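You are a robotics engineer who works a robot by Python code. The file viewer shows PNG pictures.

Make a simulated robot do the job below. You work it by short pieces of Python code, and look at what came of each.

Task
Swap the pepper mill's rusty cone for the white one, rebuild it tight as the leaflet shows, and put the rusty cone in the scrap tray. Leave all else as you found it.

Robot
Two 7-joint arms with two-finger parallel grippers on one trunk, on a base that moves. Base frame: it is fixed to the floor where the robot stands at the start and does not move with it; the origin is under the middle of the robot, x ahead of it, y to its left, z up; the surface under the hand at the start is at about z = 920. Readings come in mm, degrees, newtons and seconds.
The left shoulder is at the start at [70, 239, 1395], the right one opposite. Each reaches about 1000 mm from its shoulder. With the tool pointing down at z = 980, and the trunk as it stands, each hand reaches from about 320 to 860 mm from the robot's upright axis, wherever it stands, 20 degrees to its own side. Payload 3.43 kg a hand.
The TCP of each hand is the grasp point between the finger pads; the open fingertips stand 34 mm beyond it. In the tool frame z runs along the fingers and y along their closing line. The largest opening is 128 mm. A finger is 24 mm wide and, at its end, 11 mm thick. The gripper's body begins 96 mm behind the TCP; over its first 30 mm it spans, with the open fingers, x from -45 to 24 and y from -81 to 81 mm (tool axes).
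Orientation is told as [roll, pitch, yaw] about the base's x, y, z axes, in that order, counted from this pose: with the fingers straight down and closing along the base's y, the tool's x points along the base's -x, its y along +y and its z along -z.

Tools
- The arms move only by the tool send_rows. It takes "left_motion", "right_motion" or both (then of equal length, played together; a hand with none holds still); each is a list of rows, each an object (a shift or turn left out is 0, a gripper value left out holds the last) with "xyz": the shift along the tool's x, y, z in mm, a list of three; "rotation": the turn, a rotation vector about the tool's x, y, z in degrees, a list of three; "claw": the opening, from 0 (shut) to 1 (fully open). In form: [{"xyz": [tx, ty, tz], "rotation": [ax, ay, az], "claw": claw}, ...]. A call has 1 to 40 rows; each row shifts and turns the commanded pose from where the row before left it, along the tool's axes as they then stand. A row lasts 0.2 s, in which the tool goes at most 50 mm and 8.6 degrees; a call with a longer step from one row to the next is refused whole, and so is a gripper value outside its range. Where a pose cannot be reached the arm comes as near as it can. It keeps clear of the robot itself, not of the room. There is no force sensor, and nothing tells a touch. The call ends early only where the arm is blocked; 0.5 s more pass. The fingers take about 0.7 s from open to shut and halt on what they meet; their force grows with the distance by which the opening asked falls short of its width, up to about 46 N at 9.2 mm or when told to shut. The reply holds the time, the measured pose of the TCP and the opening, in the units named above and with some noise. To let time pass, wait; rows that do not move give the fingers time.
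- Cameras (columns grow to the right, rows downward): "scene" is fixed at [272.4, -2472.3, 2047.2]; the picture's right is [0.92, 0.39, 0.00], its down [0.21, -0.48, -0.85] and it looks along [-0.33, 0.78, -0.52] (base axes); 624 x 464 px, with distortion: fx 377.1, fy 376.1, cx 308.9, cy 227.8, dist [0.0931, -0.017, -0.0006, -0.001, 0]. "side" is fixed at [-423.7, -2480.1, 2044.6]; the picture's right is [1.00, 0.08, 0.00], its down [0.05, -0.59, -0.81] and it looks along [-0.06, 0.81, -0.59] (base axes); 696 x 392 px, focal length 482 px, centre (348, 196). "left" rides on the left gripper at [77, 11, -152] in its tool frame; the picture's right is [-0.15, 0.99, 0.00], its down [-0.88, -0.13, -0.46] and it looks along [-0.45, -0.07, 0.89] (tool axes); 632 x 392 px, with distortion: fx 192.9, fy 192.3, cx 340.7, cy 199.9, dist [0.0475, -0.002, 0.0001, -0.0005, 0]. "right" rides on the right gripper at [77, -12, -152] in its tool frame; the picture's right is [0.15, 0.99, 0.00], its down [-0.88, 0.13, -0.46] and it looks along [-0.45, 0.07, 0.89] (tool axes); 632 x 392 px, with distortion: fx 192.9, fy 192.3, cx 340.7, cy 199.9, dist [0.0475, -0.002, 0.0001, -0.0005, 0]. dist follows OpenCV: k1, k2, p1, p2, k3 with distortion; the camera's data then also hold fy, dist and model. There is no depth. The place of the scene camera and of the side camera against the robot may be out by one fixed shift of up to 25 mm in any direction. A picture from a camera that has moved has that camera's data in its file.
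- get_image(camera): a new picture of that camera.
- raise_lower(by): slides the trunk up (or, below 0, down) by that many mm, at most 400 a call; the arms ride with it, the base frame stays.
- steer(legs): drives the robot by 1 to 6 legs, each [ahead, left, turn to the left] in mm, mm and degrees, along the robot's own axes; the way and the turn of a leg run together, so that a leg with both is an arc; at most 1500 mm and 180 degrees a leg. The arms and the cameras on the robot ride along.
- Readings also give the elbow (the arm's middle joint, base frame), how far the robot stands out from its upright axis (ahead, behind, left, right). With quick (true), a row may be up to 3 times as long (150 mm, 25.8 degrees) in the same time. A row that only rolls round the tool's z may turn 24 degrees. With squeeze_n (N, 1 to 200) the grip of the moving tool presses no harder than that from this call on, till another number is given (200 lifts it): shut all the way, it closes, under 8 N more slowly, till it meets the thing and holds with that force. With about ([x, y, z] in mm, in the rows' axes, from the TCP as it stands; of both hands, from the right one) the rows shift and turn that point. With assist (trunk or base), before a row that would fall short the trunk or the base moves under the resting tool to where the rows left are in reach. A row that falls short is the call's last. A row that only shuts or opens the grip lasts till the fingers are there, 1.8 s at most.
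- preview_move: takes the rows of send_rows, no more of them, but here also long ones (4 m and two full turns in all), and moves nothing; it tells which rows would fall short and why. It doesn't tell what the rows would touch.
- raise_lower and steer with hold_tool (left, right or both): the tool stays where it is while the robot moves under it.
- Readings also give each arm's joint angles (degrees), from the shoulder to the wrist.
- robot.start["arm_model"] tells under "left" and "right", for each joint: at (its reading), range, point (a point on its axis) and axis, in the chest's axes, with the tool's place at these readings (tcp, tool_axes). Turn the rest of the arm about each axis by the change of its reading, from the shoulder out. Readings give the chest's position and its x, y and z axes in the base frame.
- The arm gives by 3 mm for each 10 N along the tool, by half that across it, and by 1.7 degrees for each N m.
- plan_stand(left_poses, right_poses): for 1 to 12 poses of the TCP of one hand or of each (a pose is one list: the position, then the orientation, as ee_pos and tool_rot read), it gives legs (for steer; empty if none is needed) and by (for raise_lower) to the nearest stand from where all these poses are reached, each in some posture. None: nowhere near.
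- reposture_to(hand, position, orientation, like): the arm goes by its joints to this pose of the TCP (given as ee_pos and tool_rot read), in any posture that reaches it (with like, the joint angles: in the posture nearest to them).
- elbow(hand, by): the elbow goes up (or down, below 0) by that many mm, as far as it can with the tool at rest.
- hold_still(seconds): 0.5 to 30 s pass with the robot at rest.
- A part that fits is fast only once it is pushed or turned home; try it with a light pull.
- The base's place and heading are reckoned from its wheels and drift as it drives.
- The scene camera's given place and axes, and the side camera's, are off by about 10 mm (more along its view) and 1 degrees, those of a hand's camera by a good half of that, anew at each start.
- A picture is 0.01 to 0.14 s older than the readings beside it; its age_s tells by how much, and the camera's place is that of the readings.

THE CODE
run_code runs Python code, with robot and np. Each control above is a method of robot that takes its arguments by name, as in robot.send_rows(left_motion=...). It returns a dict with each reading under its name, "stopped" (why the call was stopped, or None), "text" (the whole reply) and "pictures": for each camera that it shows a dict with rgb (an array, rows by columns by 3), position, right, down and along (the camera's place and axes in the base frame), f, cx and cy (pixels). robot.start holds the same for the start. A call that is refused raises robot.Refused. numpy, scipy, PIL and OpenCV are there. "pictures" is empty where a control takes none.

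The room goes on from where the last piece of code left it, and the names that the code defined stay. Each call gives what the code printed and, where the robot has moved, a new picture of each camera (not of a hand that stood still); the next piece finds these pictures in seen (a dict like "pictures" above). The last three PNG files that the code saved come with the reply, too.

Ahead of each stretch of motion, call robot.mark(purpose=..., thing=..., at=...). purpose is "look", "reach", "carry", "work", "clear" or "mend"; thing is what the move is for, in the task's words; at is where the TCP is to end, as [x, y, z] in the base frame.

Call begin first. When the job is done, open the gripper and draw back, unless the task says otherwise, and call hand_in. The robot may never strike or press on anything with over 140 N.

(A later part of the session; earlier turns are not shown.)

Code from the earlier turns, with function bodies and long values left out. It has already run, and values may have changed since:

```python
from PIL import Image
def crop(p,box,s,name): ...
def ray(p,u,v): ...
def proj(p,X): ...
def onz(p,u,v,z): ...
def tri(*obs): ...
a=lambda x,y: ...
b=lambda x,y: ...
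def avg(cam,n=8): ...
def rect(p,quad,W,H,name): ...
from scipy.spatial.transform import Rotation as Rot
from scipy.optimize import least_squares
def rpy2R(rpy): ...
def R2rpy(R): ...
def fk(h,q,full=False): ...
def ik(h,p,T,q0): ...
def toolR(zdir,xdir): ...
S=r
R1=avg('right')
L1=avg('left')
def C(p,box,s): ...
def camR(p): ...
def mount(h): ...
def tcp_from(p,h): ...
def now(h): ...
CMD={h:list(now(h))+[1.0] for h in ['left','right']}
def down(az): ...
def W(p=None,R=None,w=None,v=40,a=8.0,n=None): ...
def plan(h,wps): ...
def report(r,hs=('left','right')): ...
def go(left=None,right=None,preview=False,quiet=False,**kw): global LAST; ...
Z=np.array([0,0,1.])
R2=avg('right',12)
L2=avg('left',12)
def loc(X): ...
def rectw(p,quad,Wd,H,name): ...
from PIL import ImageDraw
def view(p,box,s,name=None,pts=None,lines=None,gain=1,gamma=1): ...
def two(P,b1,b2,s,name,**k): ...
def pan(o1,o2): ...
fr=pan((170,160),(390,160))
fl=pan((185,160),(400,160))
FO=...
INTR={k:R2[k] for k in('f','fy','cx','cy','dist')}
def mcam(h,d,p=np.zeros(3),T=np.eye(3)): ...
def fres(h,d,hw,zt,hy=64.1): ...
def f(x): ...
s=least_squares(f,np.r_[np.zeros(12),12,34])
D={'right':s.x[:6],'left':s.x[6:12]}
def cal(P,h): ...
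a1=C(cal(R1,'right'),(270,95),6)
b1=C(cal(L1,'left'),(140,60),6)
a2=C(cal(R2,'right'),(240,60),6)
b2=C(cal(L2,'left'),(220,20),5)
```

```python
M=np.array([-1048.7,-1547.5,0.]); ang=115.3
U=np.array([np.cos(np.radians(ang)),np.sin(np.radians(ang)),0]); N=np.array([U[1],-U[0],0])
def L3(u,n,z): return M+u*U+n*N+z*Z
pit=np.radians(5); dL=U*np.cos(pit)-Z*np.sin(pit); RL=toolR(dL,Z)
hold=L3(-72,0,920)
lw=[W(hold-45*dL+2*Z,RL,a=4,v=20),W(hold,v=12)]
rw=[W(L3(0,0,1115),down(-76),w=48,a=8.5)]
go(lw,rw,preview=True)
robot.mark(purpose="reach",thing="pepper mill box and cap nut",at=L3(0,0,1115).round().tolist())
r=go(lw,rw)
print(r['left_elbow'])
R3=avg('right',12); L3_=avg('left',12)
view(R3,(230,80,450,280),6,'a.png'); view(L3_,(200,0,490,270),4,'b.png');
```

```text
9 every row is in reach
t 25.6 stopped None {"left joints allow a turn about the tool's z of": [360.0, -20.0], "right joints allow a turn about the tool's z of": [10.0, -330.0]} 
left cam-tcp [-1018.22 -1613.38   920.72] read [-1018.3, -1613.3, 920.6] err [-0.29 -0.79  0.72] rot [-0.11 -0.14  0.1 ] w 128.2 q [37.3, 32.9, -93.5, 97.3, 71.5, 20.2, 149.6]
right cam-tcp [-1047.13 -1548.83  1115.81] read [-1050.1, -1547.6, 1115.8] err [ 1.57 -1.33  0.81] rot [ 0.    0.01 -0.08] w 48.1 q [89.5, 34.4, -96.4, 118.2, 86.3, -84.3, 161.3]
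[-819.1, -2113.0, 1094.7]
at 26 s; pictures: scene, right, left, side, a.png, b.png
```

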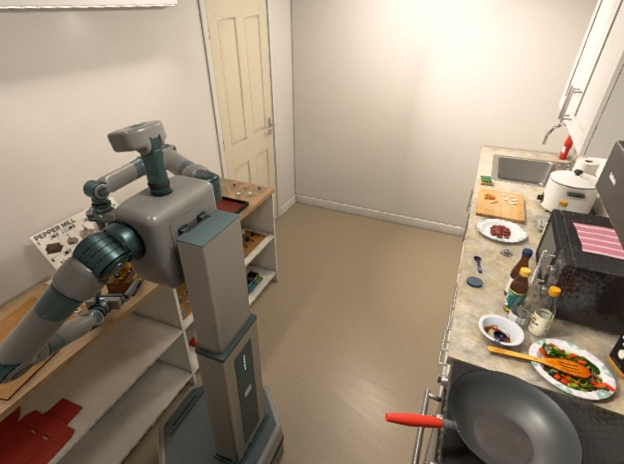

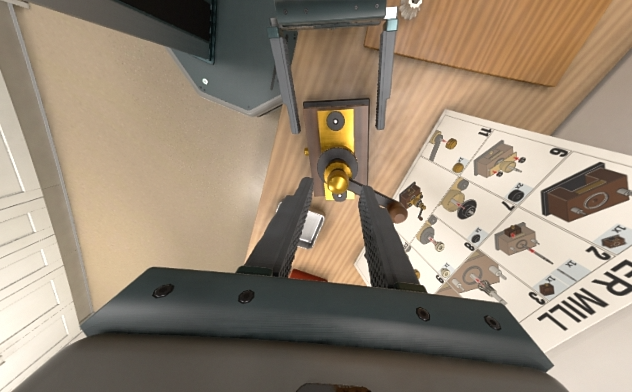

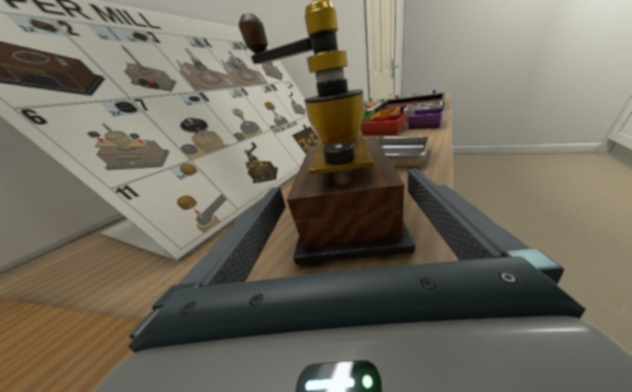

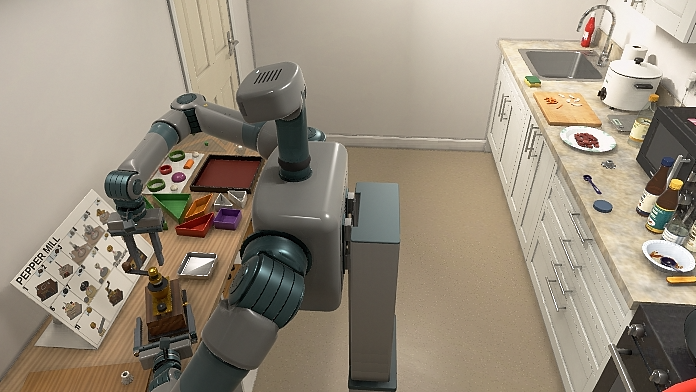

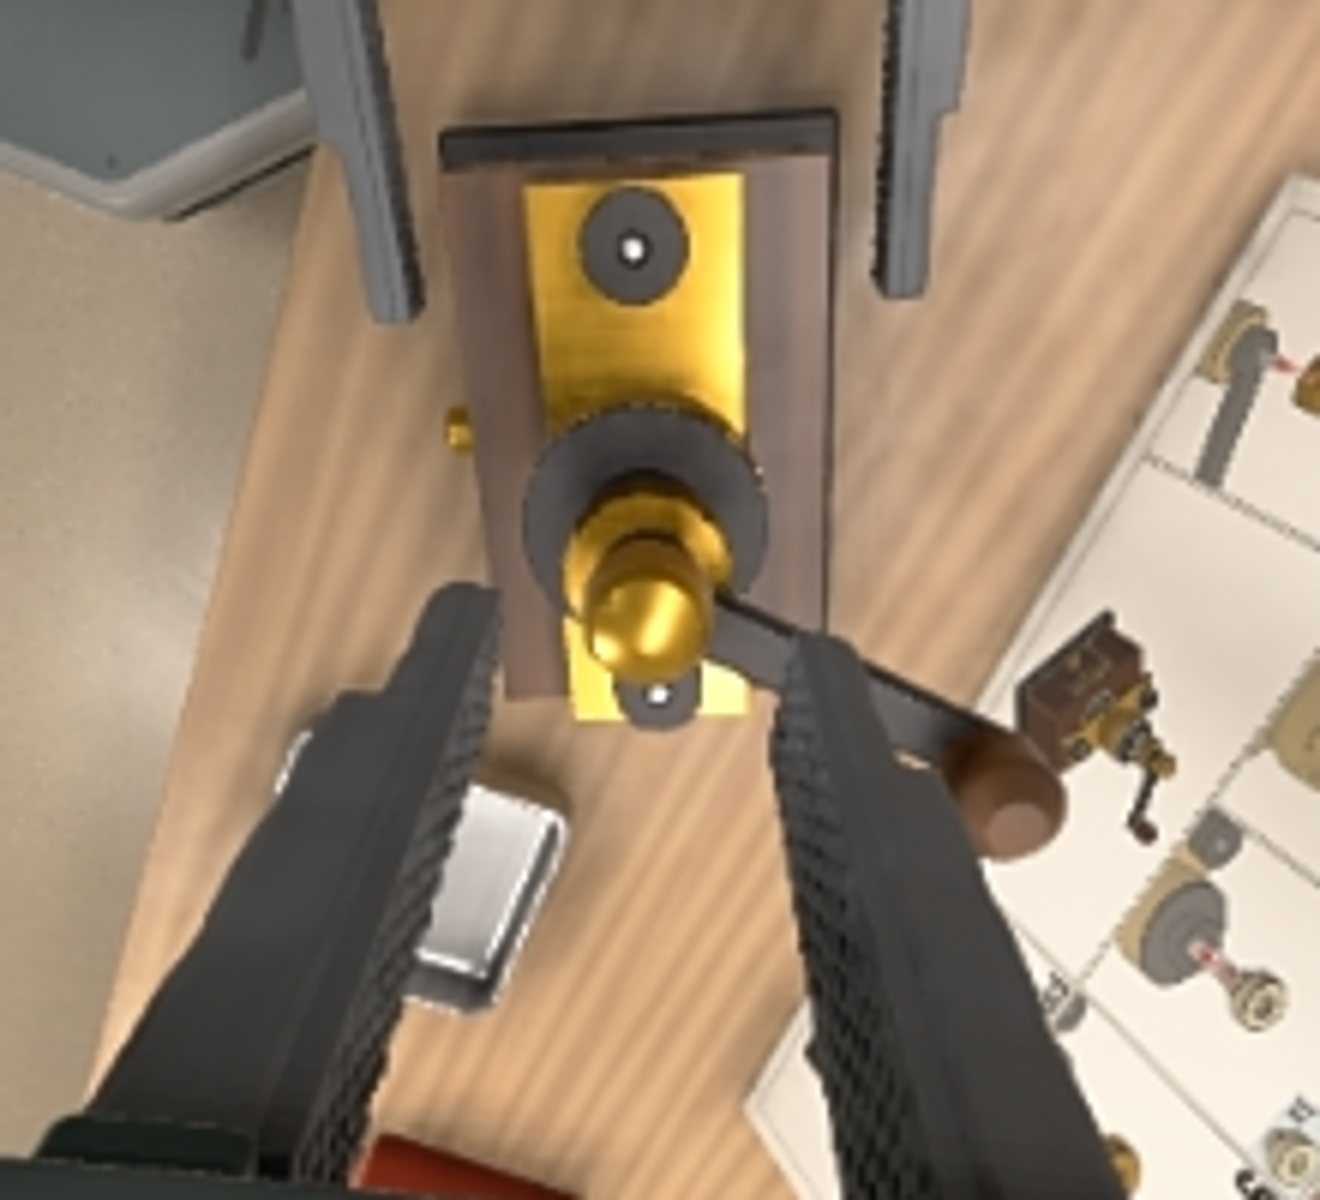

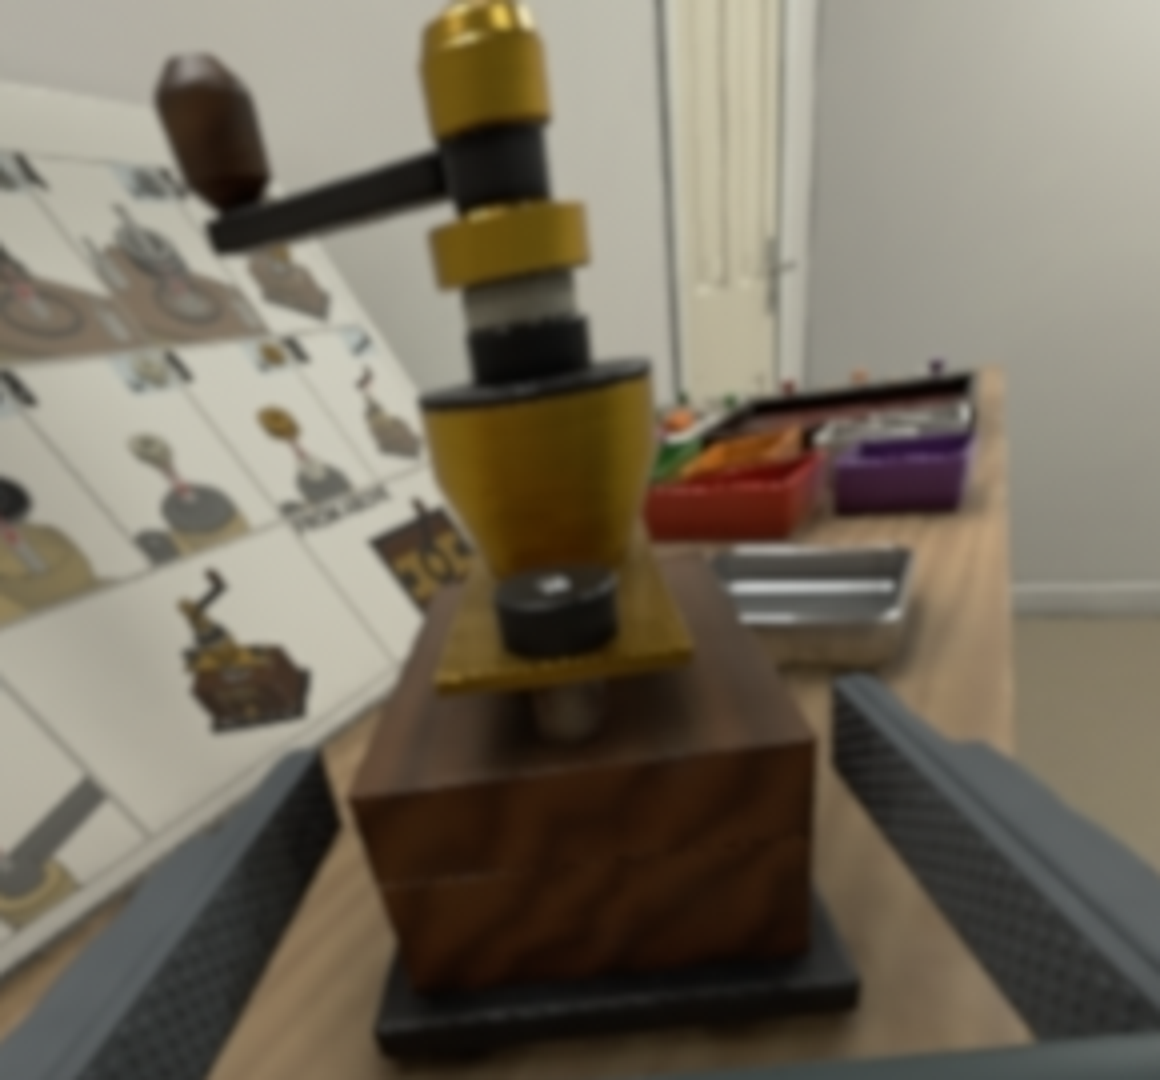

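```python
def px(box,s): return lambda x,y:np.array([box[0]+x/s-.5,box[1]+y/s-.5])
r1=px((270,95),6); l1=px((140,60),6); r2=px((240,60),6); l2=px((220,20),5); r3=px((230,80),6); l3=px((200,0),4)
V={'R1':(R1,'right',S['right_ee_pos']),'L1':(L1,'left',S['left_ee_pos']),'R2':(R2,'right',[-1048.5,-1536.2,1148.9]),'L2':(L2,'left',[-985.4,-1681.8,934.7]),'R3':(R3,'right',r['right_ee_pos']),'L3':(L3_,'left',r['left_ee_pos'])}
OB={'boxFL':dict(R2=r2(833,307),L2=l2(829,652),R3=r3(440,173),L3=l3(812,738)),
'boxBL':dict(R2=r2(892,630),L2=l2(404,712),R3=r3(826,153),L3=l3(352,799)),
'boxFR':dict(R2=r2(341,460),R3=r3(507,698)),'boxBR':dict(R2=r2(454,755),R1=r1(500,464),L1=l1(552,545)),
'plFL':dict(R2=r2(856,400),L2=l2(720,571),R3=r3(523,185),L3=l3(692,652),R1=r1(750,265),L1=l1(640,224)),
'plBL':dict(R2=r2(888,582),L2=l2(480,600),R3=r3(744,173),L3=l3(438,683),R1=r1(766,367),L1=l1(727,337)),
'plFR':dict(R2=r2(366,552),R3=r3(577,720)),'plBR':dict(R2=r2(432,713),R3=r3(748,714)),
'studL':dict(R1=r1(736,330),L1=l1(648,302),R2=r2(829,518),L2=l2(589,502),R3=r3(633,248),L3=l3(553,582)),
'studR':dict(R1=r1(511,391),R2=r2(436,635),R3=r3(658,693)),
'baseFL':dict(R2=r2(826,252),L2=l2(862,868),R3=r3(441,133),L3=l3(858,983)),'baseBL':dict(R3=r3(837,111),L2=l2(433,912),L3=l3(375,1030)),
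'leafBL':dict(R1=r1(745,590),L1=l1(977,622),R2=r2(885,915),R3=r3(1287,175)),'leafBR':dict(R1=r1(102,498),L1=l1(272,707),R3=r3(745,1105)),
'knobtop':dict(R2=r2(553,1008),R3=r3(1017,825),L3=l3(190,55)),'dknob':dict(R2=r2(574,340),R3=r3(461,430)),
'board':dict(R1=r1(875,326),L1=l1(951,275),R2=r2(1078,507)),'cone':dict(R1=r1(974,428),L1=l1(1086,354),R2=np.array([390+345/6-.5,20+912/6-.5]))}
vk=list(V); ok=list(OB); VP={k:((tcp_from(V[k][0],V[k][1])[0]+np.array(V[k][2]))/2,tcp_from(V[k][0],V[k][1])[1]) for k in V}
def cams(x):
    return {k:mcam(V[k][1],x[:6] if V[k][1]=='right' else x[6:12],VP[k][0]+x[14+6*i:17+6*i],Rot.from_rotvec(np.radians(x[17+6*i:20+6*i])).as_matrix()@VP[k][1]) for i,k in enumerate(vk)}
n0=14+6*len(vk)
def fb(x):
    cs=cams(x); res=[f(x[:14])]
    res.append((x[14:n0].reshape(-1,6)/[.6,.6,.6,.1,.1,.1]).ravel())
    for j,k in enumerate(ok):
        for v,uv in OB[k].items(): res.append((proj(cs[v],x[n0+3*j:n0+3*j+3])-uv)/.45)
    return np.concatenate(res)
x0=np.r_[s.x,np.zeros(6*len(vk))]; cs=cams(x0)
x0=np.r_[x0,np.concatenate([tri(*[(cs[v],*uv) for v,uv in OB[k].items()])[0] for k in ok])]
sb=least_squares(fb,x0,loss='soft_l1'); x=sb.x; print(x[:14]); print(x[14:n0].reshape(-1,6)); print('rms',np.sqrt(np.mean(sb.fun**2)))
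PT={k:x[n0+3*j:n0+3*j+3] for j,k in enumerate(ok)}
for k in ok: print(k,loc(PT[k]))
D={'right':x[:6],'left':x[6:12]}; CS=cams(x)
for k in CS: CS[k]['rgb']=V[k][0]['rgb']
```

```text
[ 5.21  3.46  5.93 -0.06 -0.17 -0.11  2.46 -2.96  2.84  0.1   0.07 -0.42
 11.31 31.73]
[[-0.01  0.05 -0.03  0.03 -0.02  0.01]
 [ 0.12  0.07 -0.05  0.   -0.04 -0.01]
 [-0.67  0.35  0.02  0.12  0.05 -0.02]
 [ 0.18 -0.1  -0.12 -0.01 -0.01  0.  ]
 [ 0.34 -0.14 -0.01 -0.03  0.01  0.02]
 [-0.13 -0.19  0.2  -0.03  0.01 -0.03]]
rms 0.6951987708567517
boxFL [-73.78  49.05 933.61]
boxBL [-73.68 -48.24 932.81]
boxFR [ 75.46  49.87 932.31]
boxBR [ 74.88 -48.13 935.5 ]
plFL [-71.31  26.19 954.98]
plBL [-71.35 -25.13 955.86]
plFR [ 72.84  25.99 954.78]
plBR [ 70.73 -24.71 959.93]
studL [-57.29   0.55 967.9 ]
studR [ 58.54   0.79 968.78]
baseFL [-83.17  58.55 871.87]
baseBL [-82.78 -57.46 872.93]
leafBL [ -57.71 -197.59  864.5 ]
leafBR [323.54 -25.47 864.79]
knobtop [  40.28  -69.75 1072.1 ]
dknob [ -0.18  59.78 894.96]
board [-155.96  -48.4   863.45]
cone [-196.51 -114.47  894.06]
at 26 s; pictures: none, as the robot has not moved
```

```python
M=L3(0.5,0.6,0)
def sideview(c,u0=0,nr=(-45,45),zr=(930,1075),s=8,name=None,n0=0,gamma=.7,grid=True):
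    o=rectw(c,[L3(u0,nr[0],zr[1]),L3(u0,nr[1],zr[1]),L3(u0,nr[1],zr[0]),L3(u0,nr[0],zr[0])],int((nr[1]-nr[0])*s)+1,int((zr[1]-zr[0])*s)+1,None)
    im=Image.fromarray((255*(o/255.)**gamma).astype(np.uint8)); d=ImageDraw.Draw(im)
    for z in range(int(np.ceil(zr[0]/5))*5,int(zr[1])+1,5):
        y=(zr[1]-z)*s; d.line([0,y,14,y],fill=(255,0,0)); d.text((16,y-5),str(z),fill=(255,0,0))
        if grid:
            for n in range(int(np.ceil(nr[0]/5))*5,int(nr[1])+1,5):
                x=(n-nr[0])*s; d.ellipse([x-1,y-1,x+1,y+1],fill=(0,255,0) if n else (255,0,255))
    if name: im.save(name)
    return im
sideview(CS['L3'],name='a.png')
def circ(c,r,z=None,n=72):
    c=np.array(c,float); 
    if z is not None: c=np.array([c[0],c[1],z])
    t=np.linspace(0,2*np.pi,n); return c+r*np.stack([np.cos(t),np.sin(t),0*t],1)
Ls=[circ(M,12,1058),circ(M,12,1043),circ(M,17,1028),circ(M,26,999),circ(L3(-58,0,967),12.5),circ(L3(58,0,967),12.5)]
i1=view(CS['R3'],(300,100,380,210),9,lines=Ls); i2=view(CS['R2'],(300,110,395,200),9,lines=Ls)
def side_by(ims,name):
    im=Image.new('RGB',(sum(i.width for i in ims),max(i.height for i in ims))); x=0
    for i in ims: im.paste(i,(x,0)); x+=i.width
    im.save(name)
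side_by([i1,i2],'b.png')
```

```text
at 26 s; pictures: a.png, b.png
```

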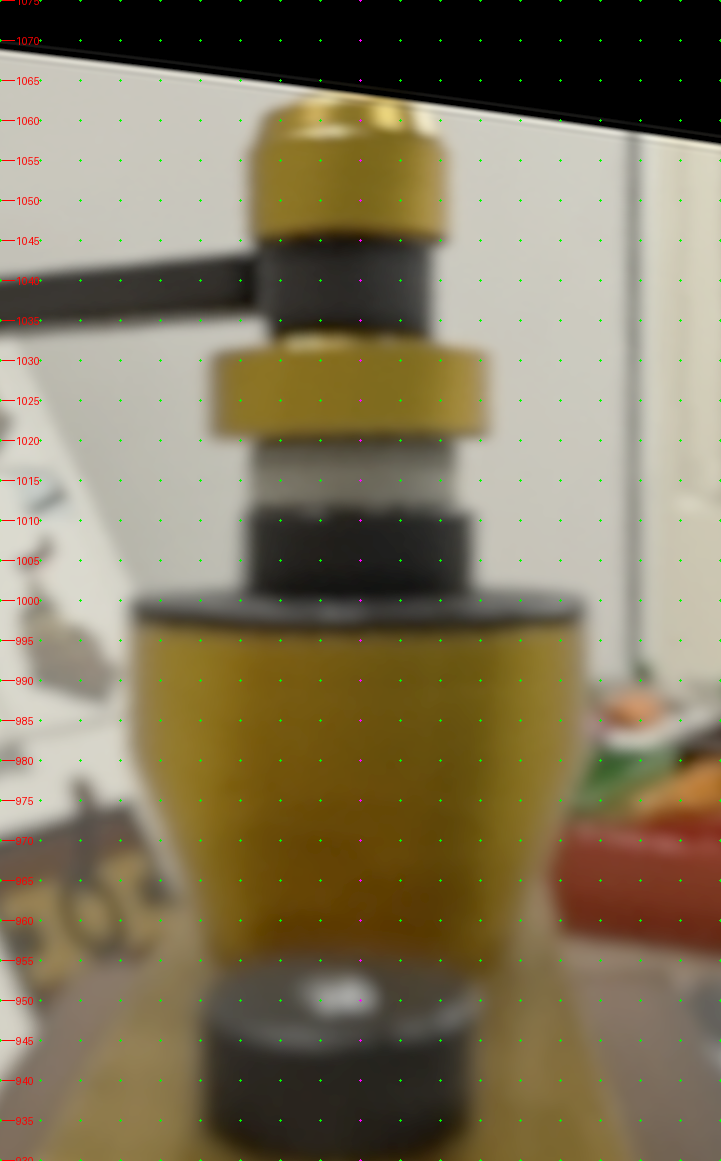

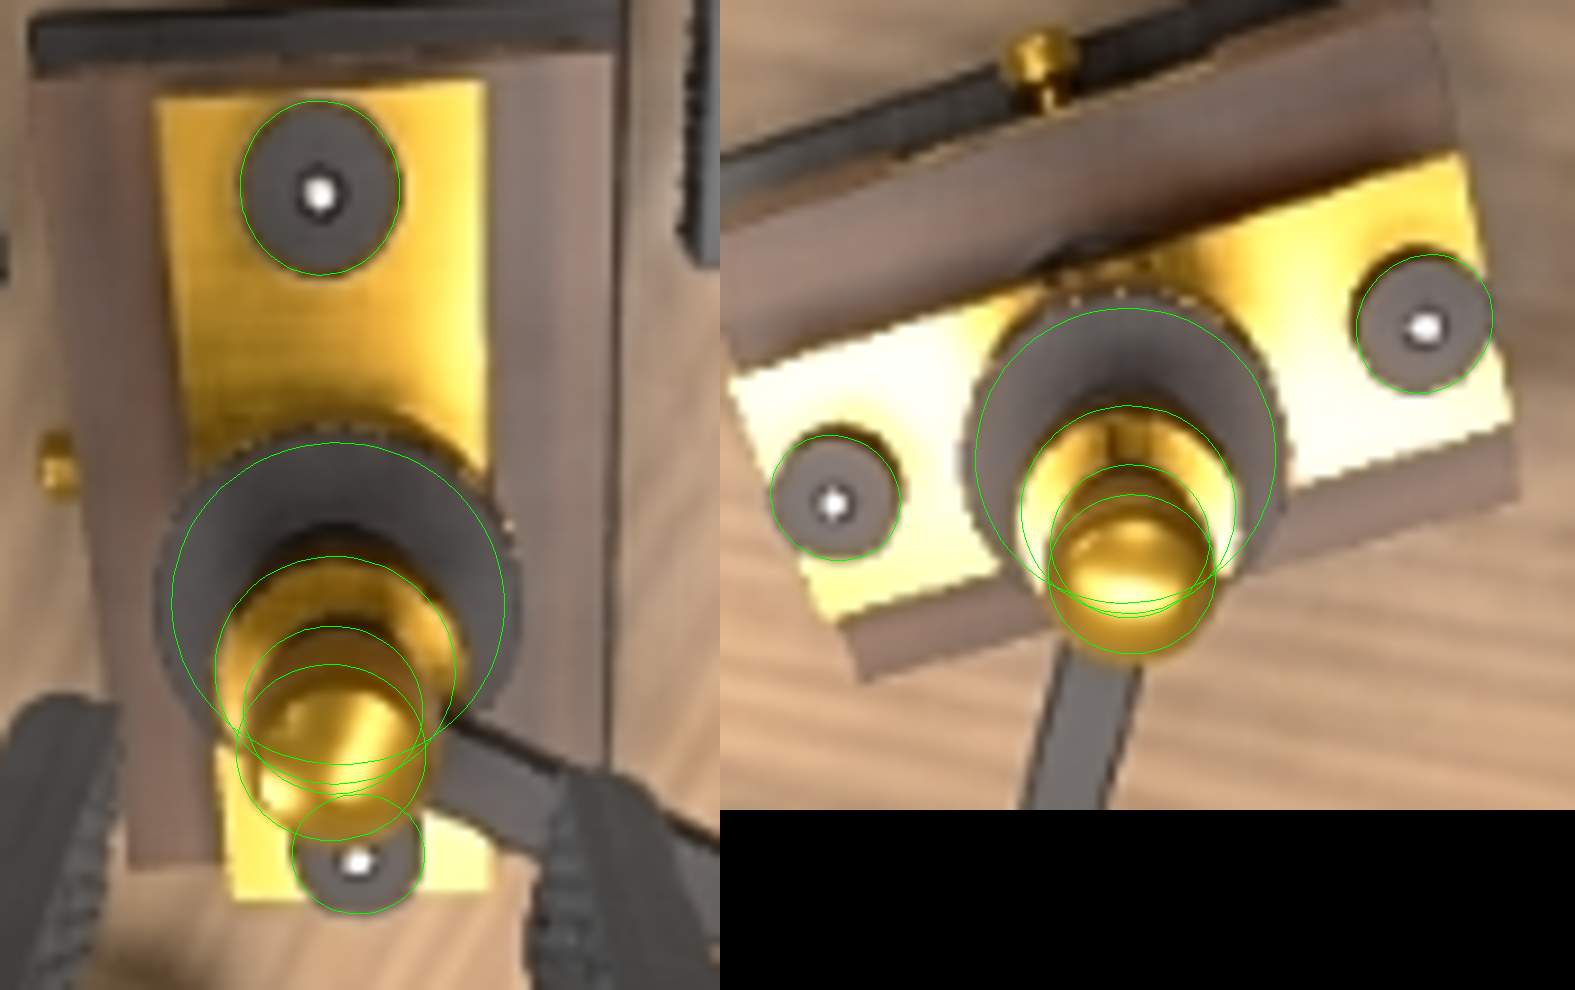

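```python
print(loc(VP['L3'][0]),loc(CMD['left'][0]))
robot.mark(purpose="reach",thing="cap nut",at=L3(0.8,-1.2,1079).round().tolist())
r=go([W(CMD['left'][0]+N*0.9,w=104,n=2),W(w=85,n=3)],[W(L3(0.8,-1.2,1079),w=36,v=10),W(n=1)])
def snap(h,n=10):
    P=avg(h,n); p,T=tcp_from(P,h); p=(p+np.array(LAST[h+'_ee_pos']))/2
    return dict(mcam(h,D[h],p,T),rgb=P['rgb'],tcp=p,T=T,h=h,cmd=[np.copy(x) for x in CMD[h]],w=LAST[h+'_gripper_width'],t=LAST['time'])
R4=snap('right'); L4=snap('left')
Ls=[circ(L3(0.8,-1.2,0),12.4,1057),circ(M,17.5,1031),circ(M,28.5,1000),circ(L3(-58,0,967),12.5),circ(L3(58,0,967),12.5)]
side_by([view(R4,(280,60,400,220),7,lines=Ls),sideview(L4)],'a.png')
```

```text
[-73.03  -1.22 920.66] [-72.5  -0.6 920. ]
t 27.1 stopped None {"left joints allow a turn about the tool's z of": [360.0, -20.0], "right joints allow a turn about the tool's z of": [10.0, -330.0]} 
left cam-tcp [-1017.43 -1613.12   922.38] read [-1016.0, -1612.2, 920.7] err [-0.31 -0.91  2.38] rot [-0.19 -0.2  -0.05] w 100.2 q [37.2, 33.0, -93.4, 97.6, 71.6, 19.7, 149.3]
right cam-tcp [-1049.37 -1547.39  1080.86] read [-1050.8, -1548.5, 1080.9] err [ 0.43 -0.81  1.86] rot [ 0.12 -0.17 -0.14] w 36.0 q [86.1, 34.1, -98.0, 116.8, 82.4, -82.5, 160.9]
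at 27 s; pictures: scene, right, left, side, a.png
```

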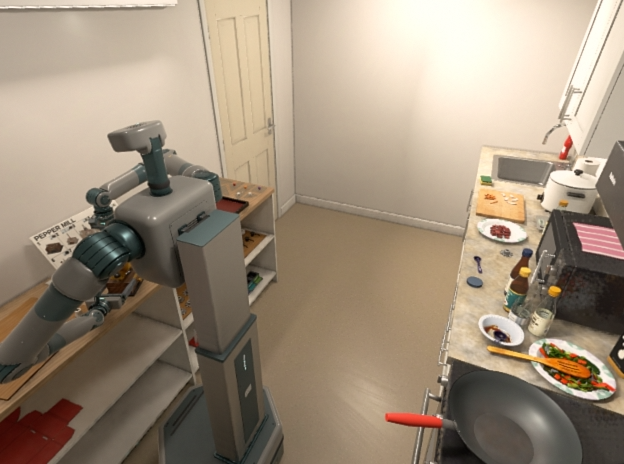

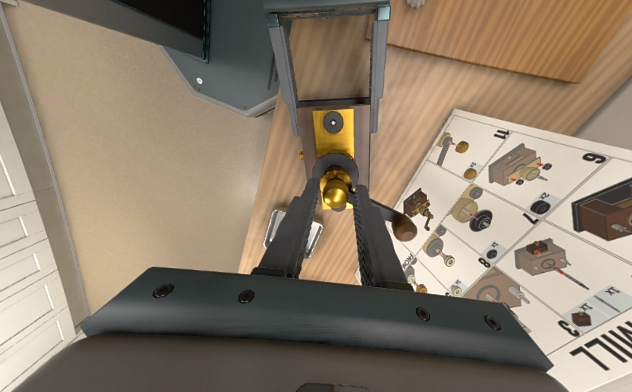

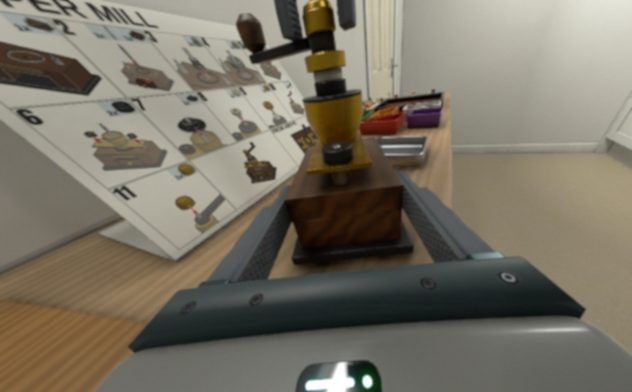

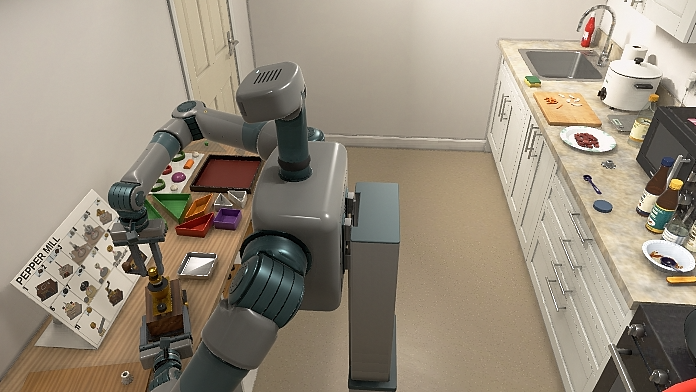

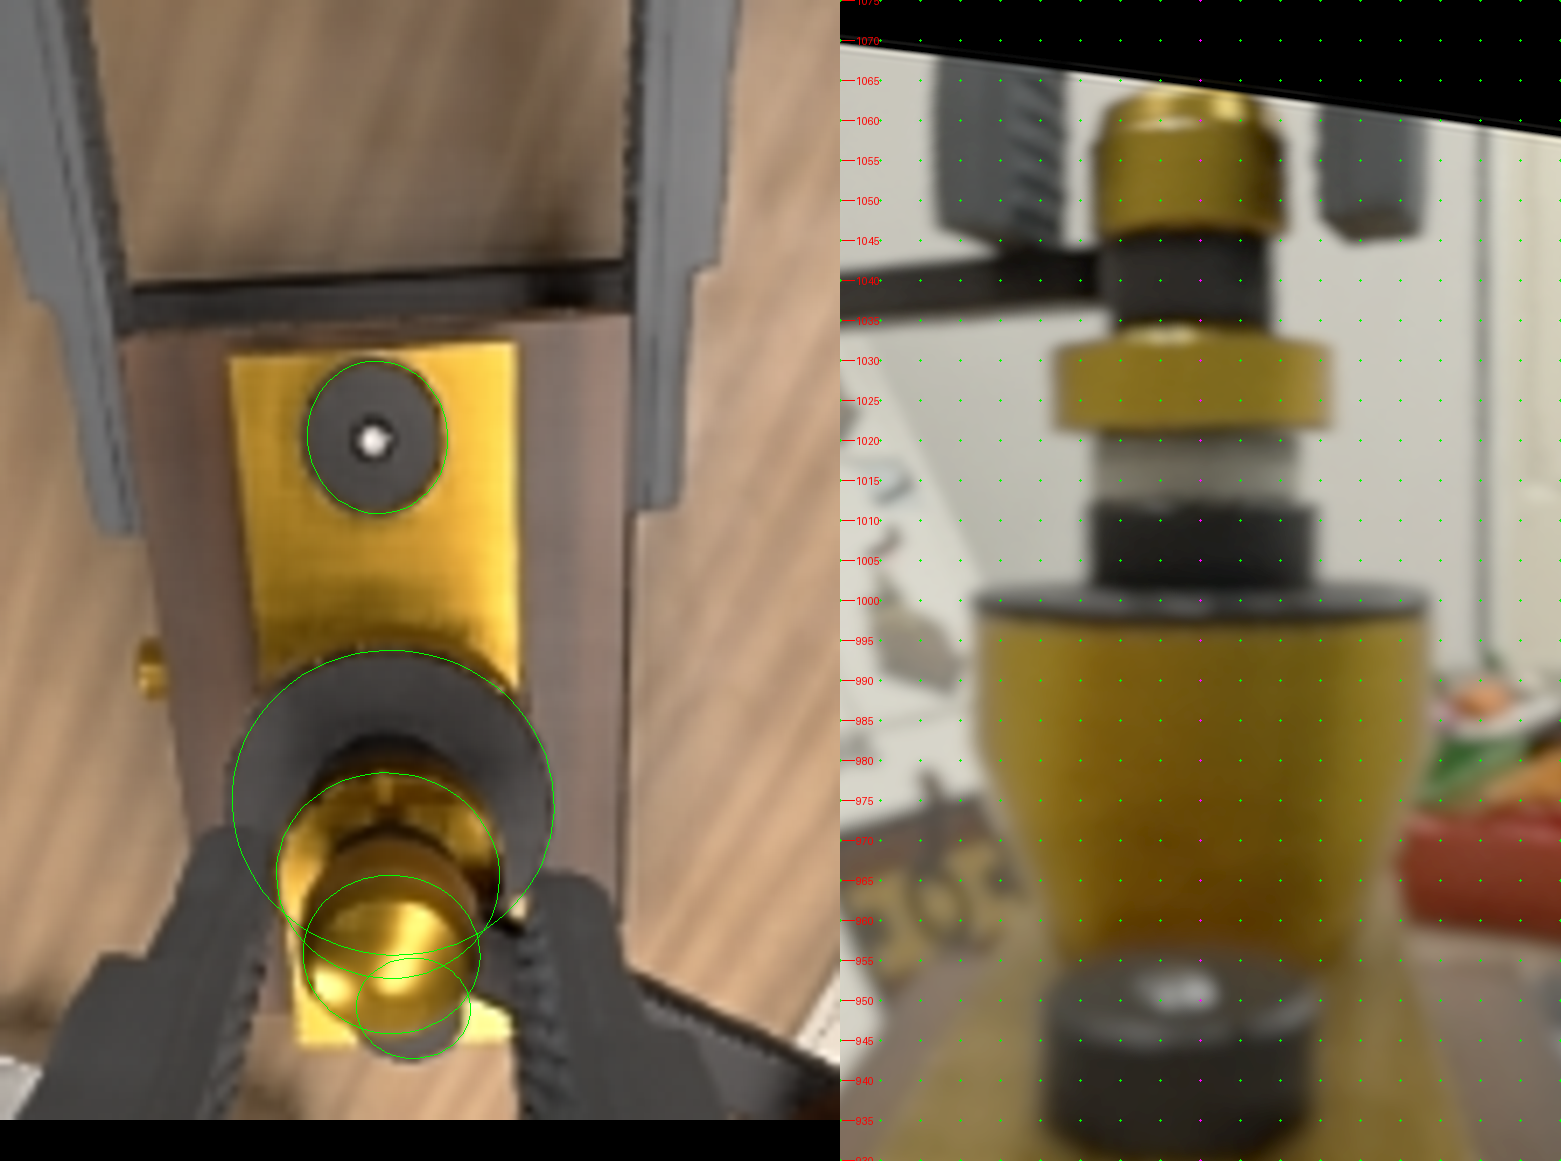

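```python
LC=dict(L4); LC['position']=L4['position']-0.7*Z
def lsnap(n=10): return dict(LC,rgb=avg('left',n)['rgb'])
AZ=[-76.0]
def spin(d,dz=0,step=22,p=None,w=None):
    # list of waypoints rolling about the vertical by d degrees (CCW seen from above), from AZ[0]
    n=int(np.ceil(abs(d)/step)); p0=np.array(CMD['right'][0] if p is None else p); a0=AZ[0]; AZ[0]+=d
    return [W(p0+Z*dz*(i+1)/n,down(a0+d*(i+1)/n),a=24,w=w) for i in range(n)]
robot.mark(purpose="work",thing="cap nut",at=L3(0.8,-1.2,1080).round().tolist())
p=L3(0.8,-1.2,1080)
r=go(None,[W(p,w=26),W(w=10,n=1),W(n=2)]+spin(42,p=p,step=7))
R5=snap('right'); L5=lsnap()
side_by([view(R5,(280,60,400,220),7,lines=Ls),sideview(L5)],'a.png')
```

```text
t 30.0 stopped None {"right joints allow a turn about the tool's z of": [50.0, -290.0]} 
right cam-tcp [-1047.81 -1548.21  1080.89] read [-1049.1, -1547.2, 1080.9] err [ 1.99 -1.63  0.89] rot [-0.05  0.02 -0.16] w 24.2 q [88.9, 33.8, -101.3, 117.1, 83.4, -79.8, 119.4]
at 30 s; pictures: scene, right, side, a.png
```

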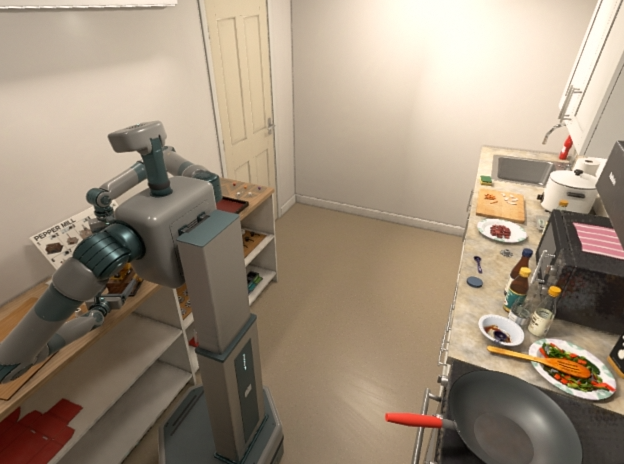

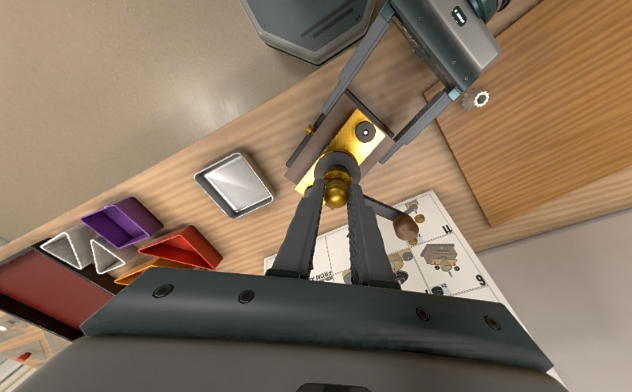

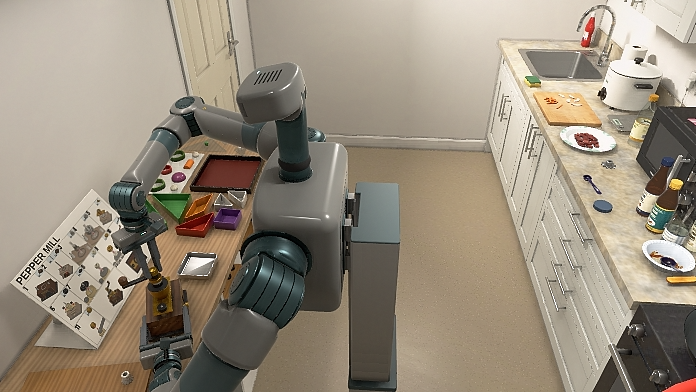

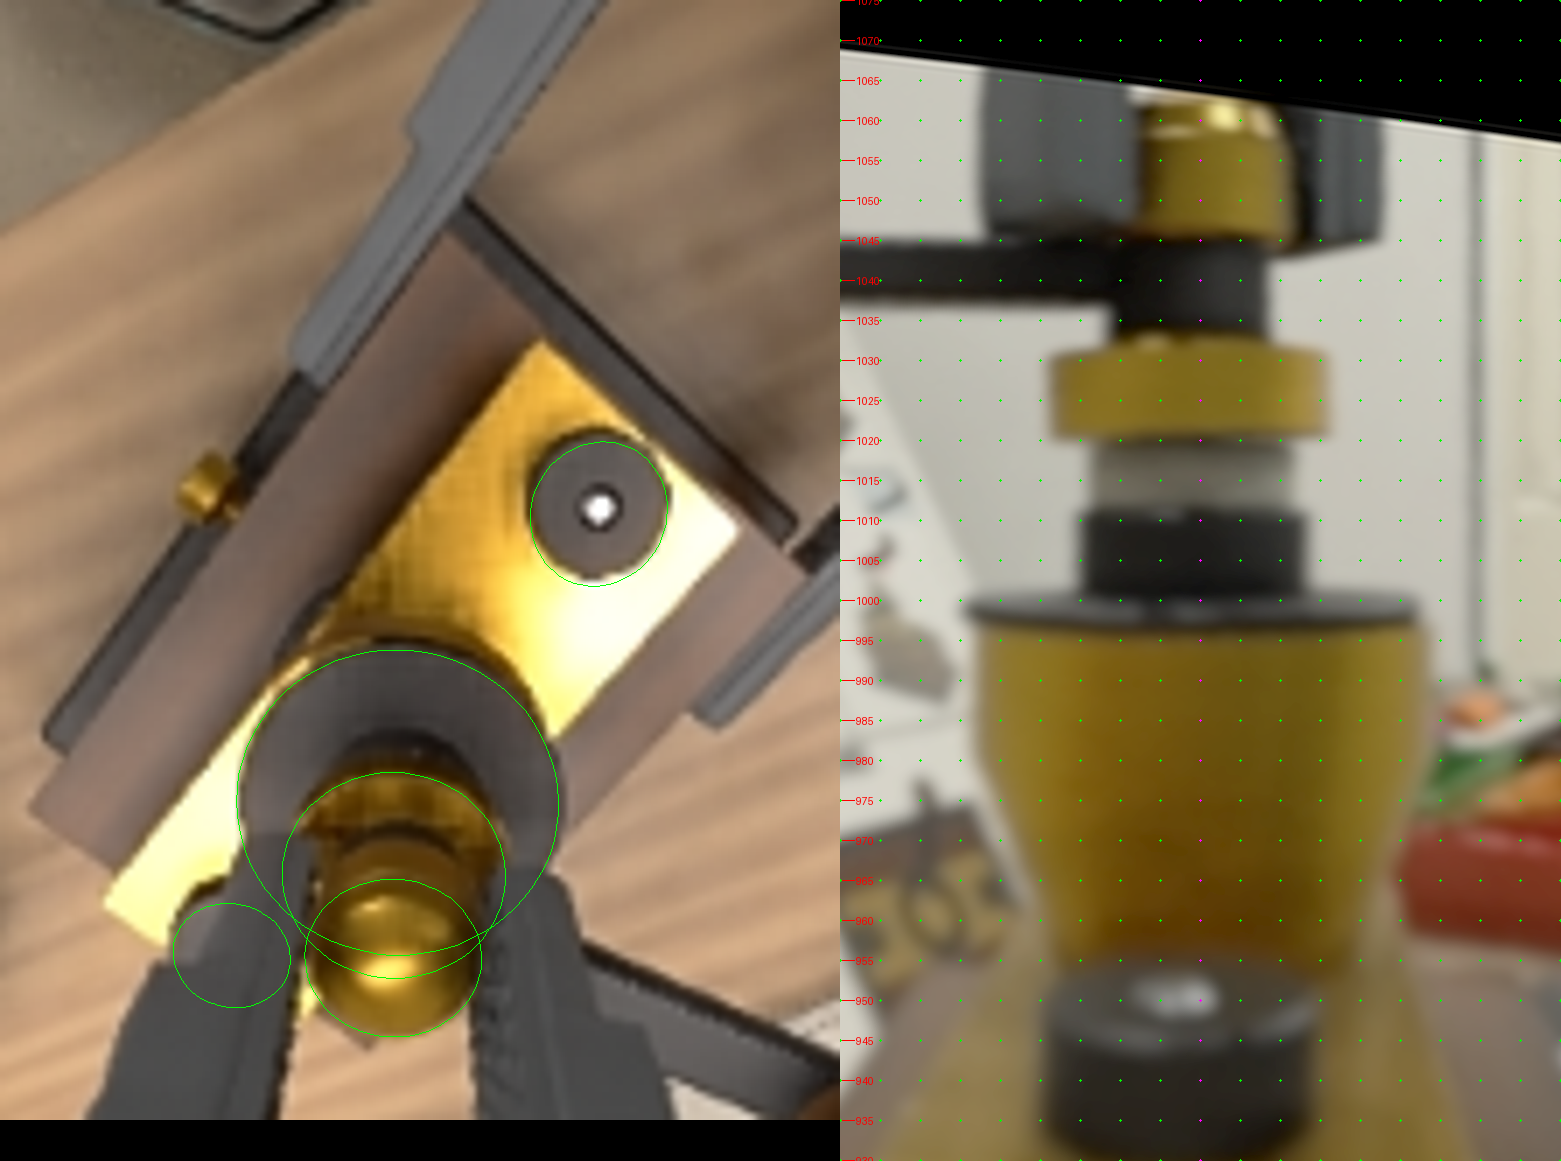

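```python
k0=PT['knobtop']-L3(0.8,-1.2,0); print(np.hypot(*k0[:2]),np.degrees(np.arctan2(k0[1],k0[0])))
k1=L3(0.8,-1.2,0)+Rot.from_euler('z',41,degrees=True).apply(k0); print(k1,loc(k1))
Lk=[circ(k1,11,1060),circ(k1,6,1072),circ(k1,6,1045)]
side_by([view(R5,(340,180,440,260),8,lines=Lk),view(L5,(190,0,290,80),8,lines=Lk,gamma=.6)],'a.png')
sideview(L5,u0=loc(k1)[0],nr=(-110,0),zr=(1020,1080),name='b.png');
```

```text
79.38493641537137 175.88888538204958
[-1113.29 -1594.23  1072.1 ] [ -15.15  -78.97 1072.1 ]
at 30 s; pictures: a.png, b.png
```

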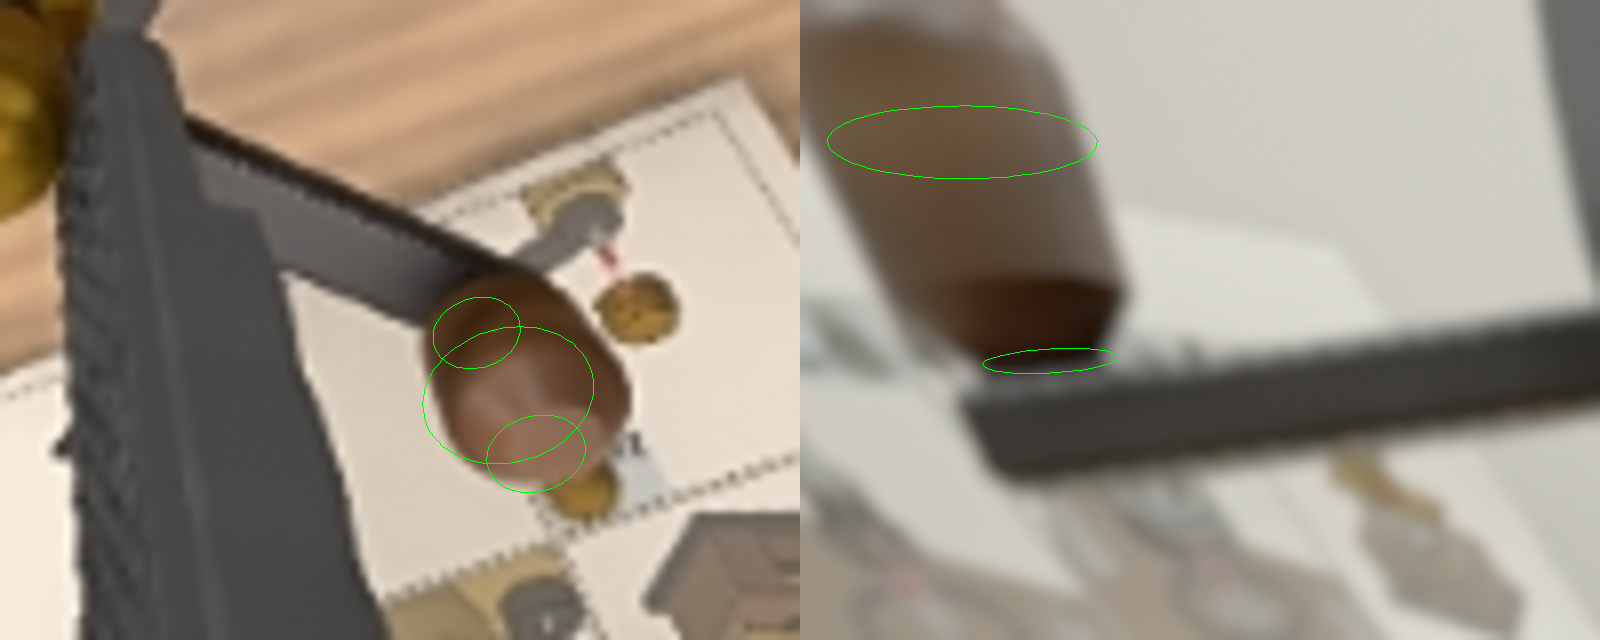

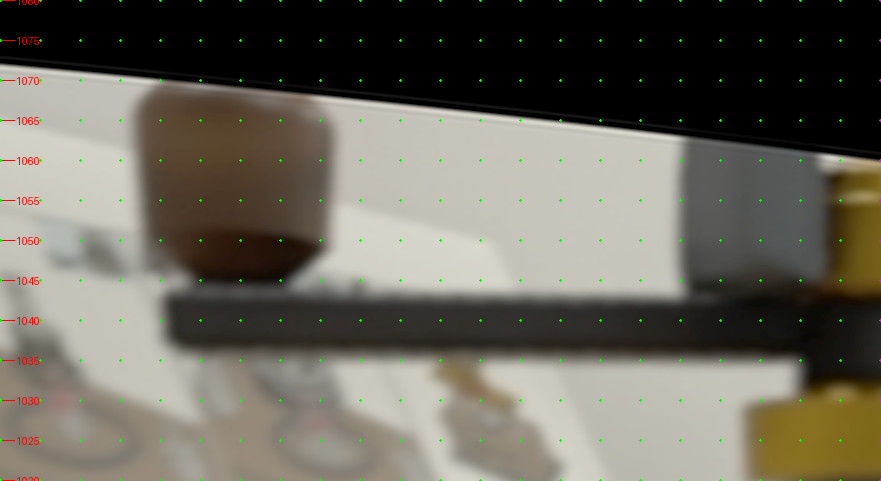

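```python
HOLD=CMD['left'][0].copy()
kp=L3(-36,-80,1062)
lw=[W(w=118,n=2),W(HOLD-20*dL+15*Z,n=1),W(L3(-95,0,1005),w=100,v=35),W(L3(-85,-65,1058),w=60,v=35),W(L3(-70,-80,1063),w=46,v=20),W(kp,w=40,v=14),W(w=28),W(w=8),W(n=2)]
go(lw,None,preview=True)
robot.mark(purpose="reach",thing="crank knob",at=kp.round().tolist())
r=go(lw,None)
R6=snap('right'); L6=snap('left')
side_by([view(R6,(290,100,480,260),5),view(L6,(270,90,480,260),5,gamma=.7)],'a.png')
```

```text
17 every row is in reach
t 34.4 stopped None {"left joints allow a turn about the tool's z of": [320.0, -100.0]} 
left cam-tcp [-1105.69 -1615.46  1064.56] read [-1104.3, -1613.9, 1063.8] err [-0.37 -1.93  2.56] rot [ 0.12 -0.13 -0.03] w 22.1 q [49.1, 35.6, -85.3, 106.7, 112.3, 7.6, 120.8]
at 34 s; pictures: scene, left, side, a.png
```

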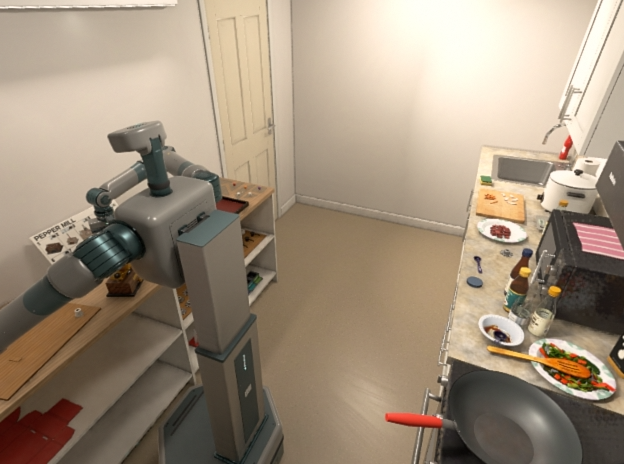

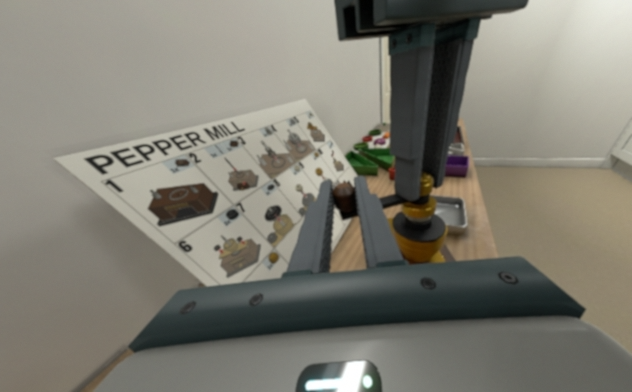

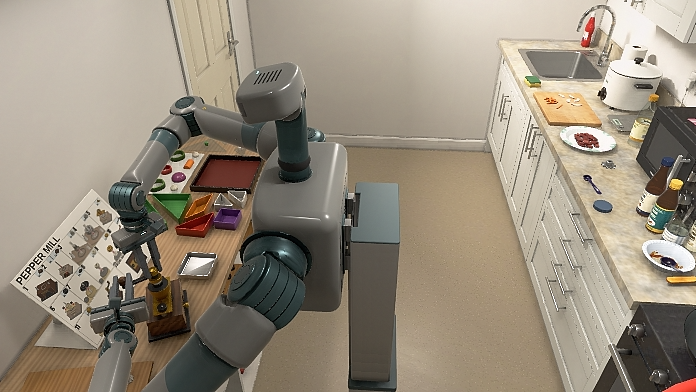

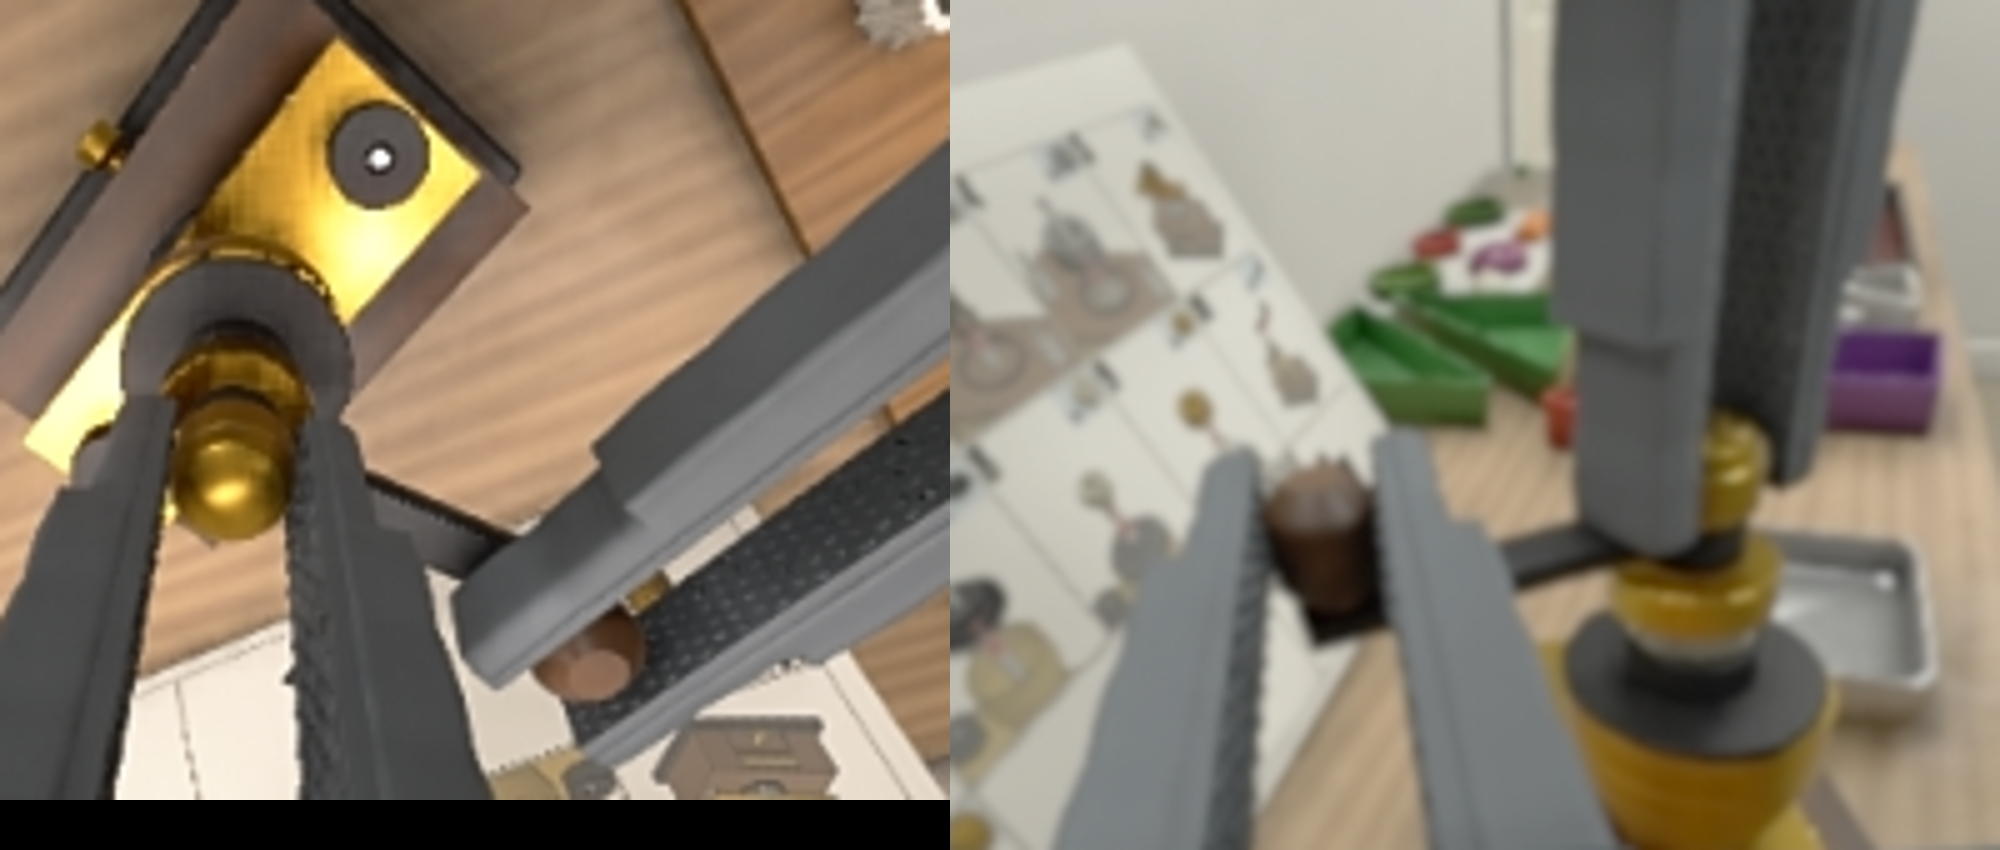

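```python
robot.mark(purpose="work",thing="cap nut",at=L3(0.8,-1.2,1081).round().tolist())
r=go(None,spin(30,dz=0.1,step=8)+spin(70,dz=.4,step=18,p=L3(0.8,-1.2,1080.1)))
R7=snap('right'); L7=snap('left')
side_by([view(R7,(270,80,460,260),5),view(L7,(320,140,480,270),6,gamma=.7)],'a.png')
```

```text
t 36.7 stopped None {"right joints allow a turn about the tool's z of": [150.0, -190.0]} 
right cam-tcp [-1048.08 -1547.75  1080.21] read [-1049.2, -1547.2, 1081.1] err [ 1.72 -1.17 -0.29] rot [-0.41 -0.38  0.1 ] w 24.2 q [90.8, 33.6, -104.0, 116.9, 84.6, -77.2, 18.9]
at 37 s; pictures: scene, right, side, a.png
```

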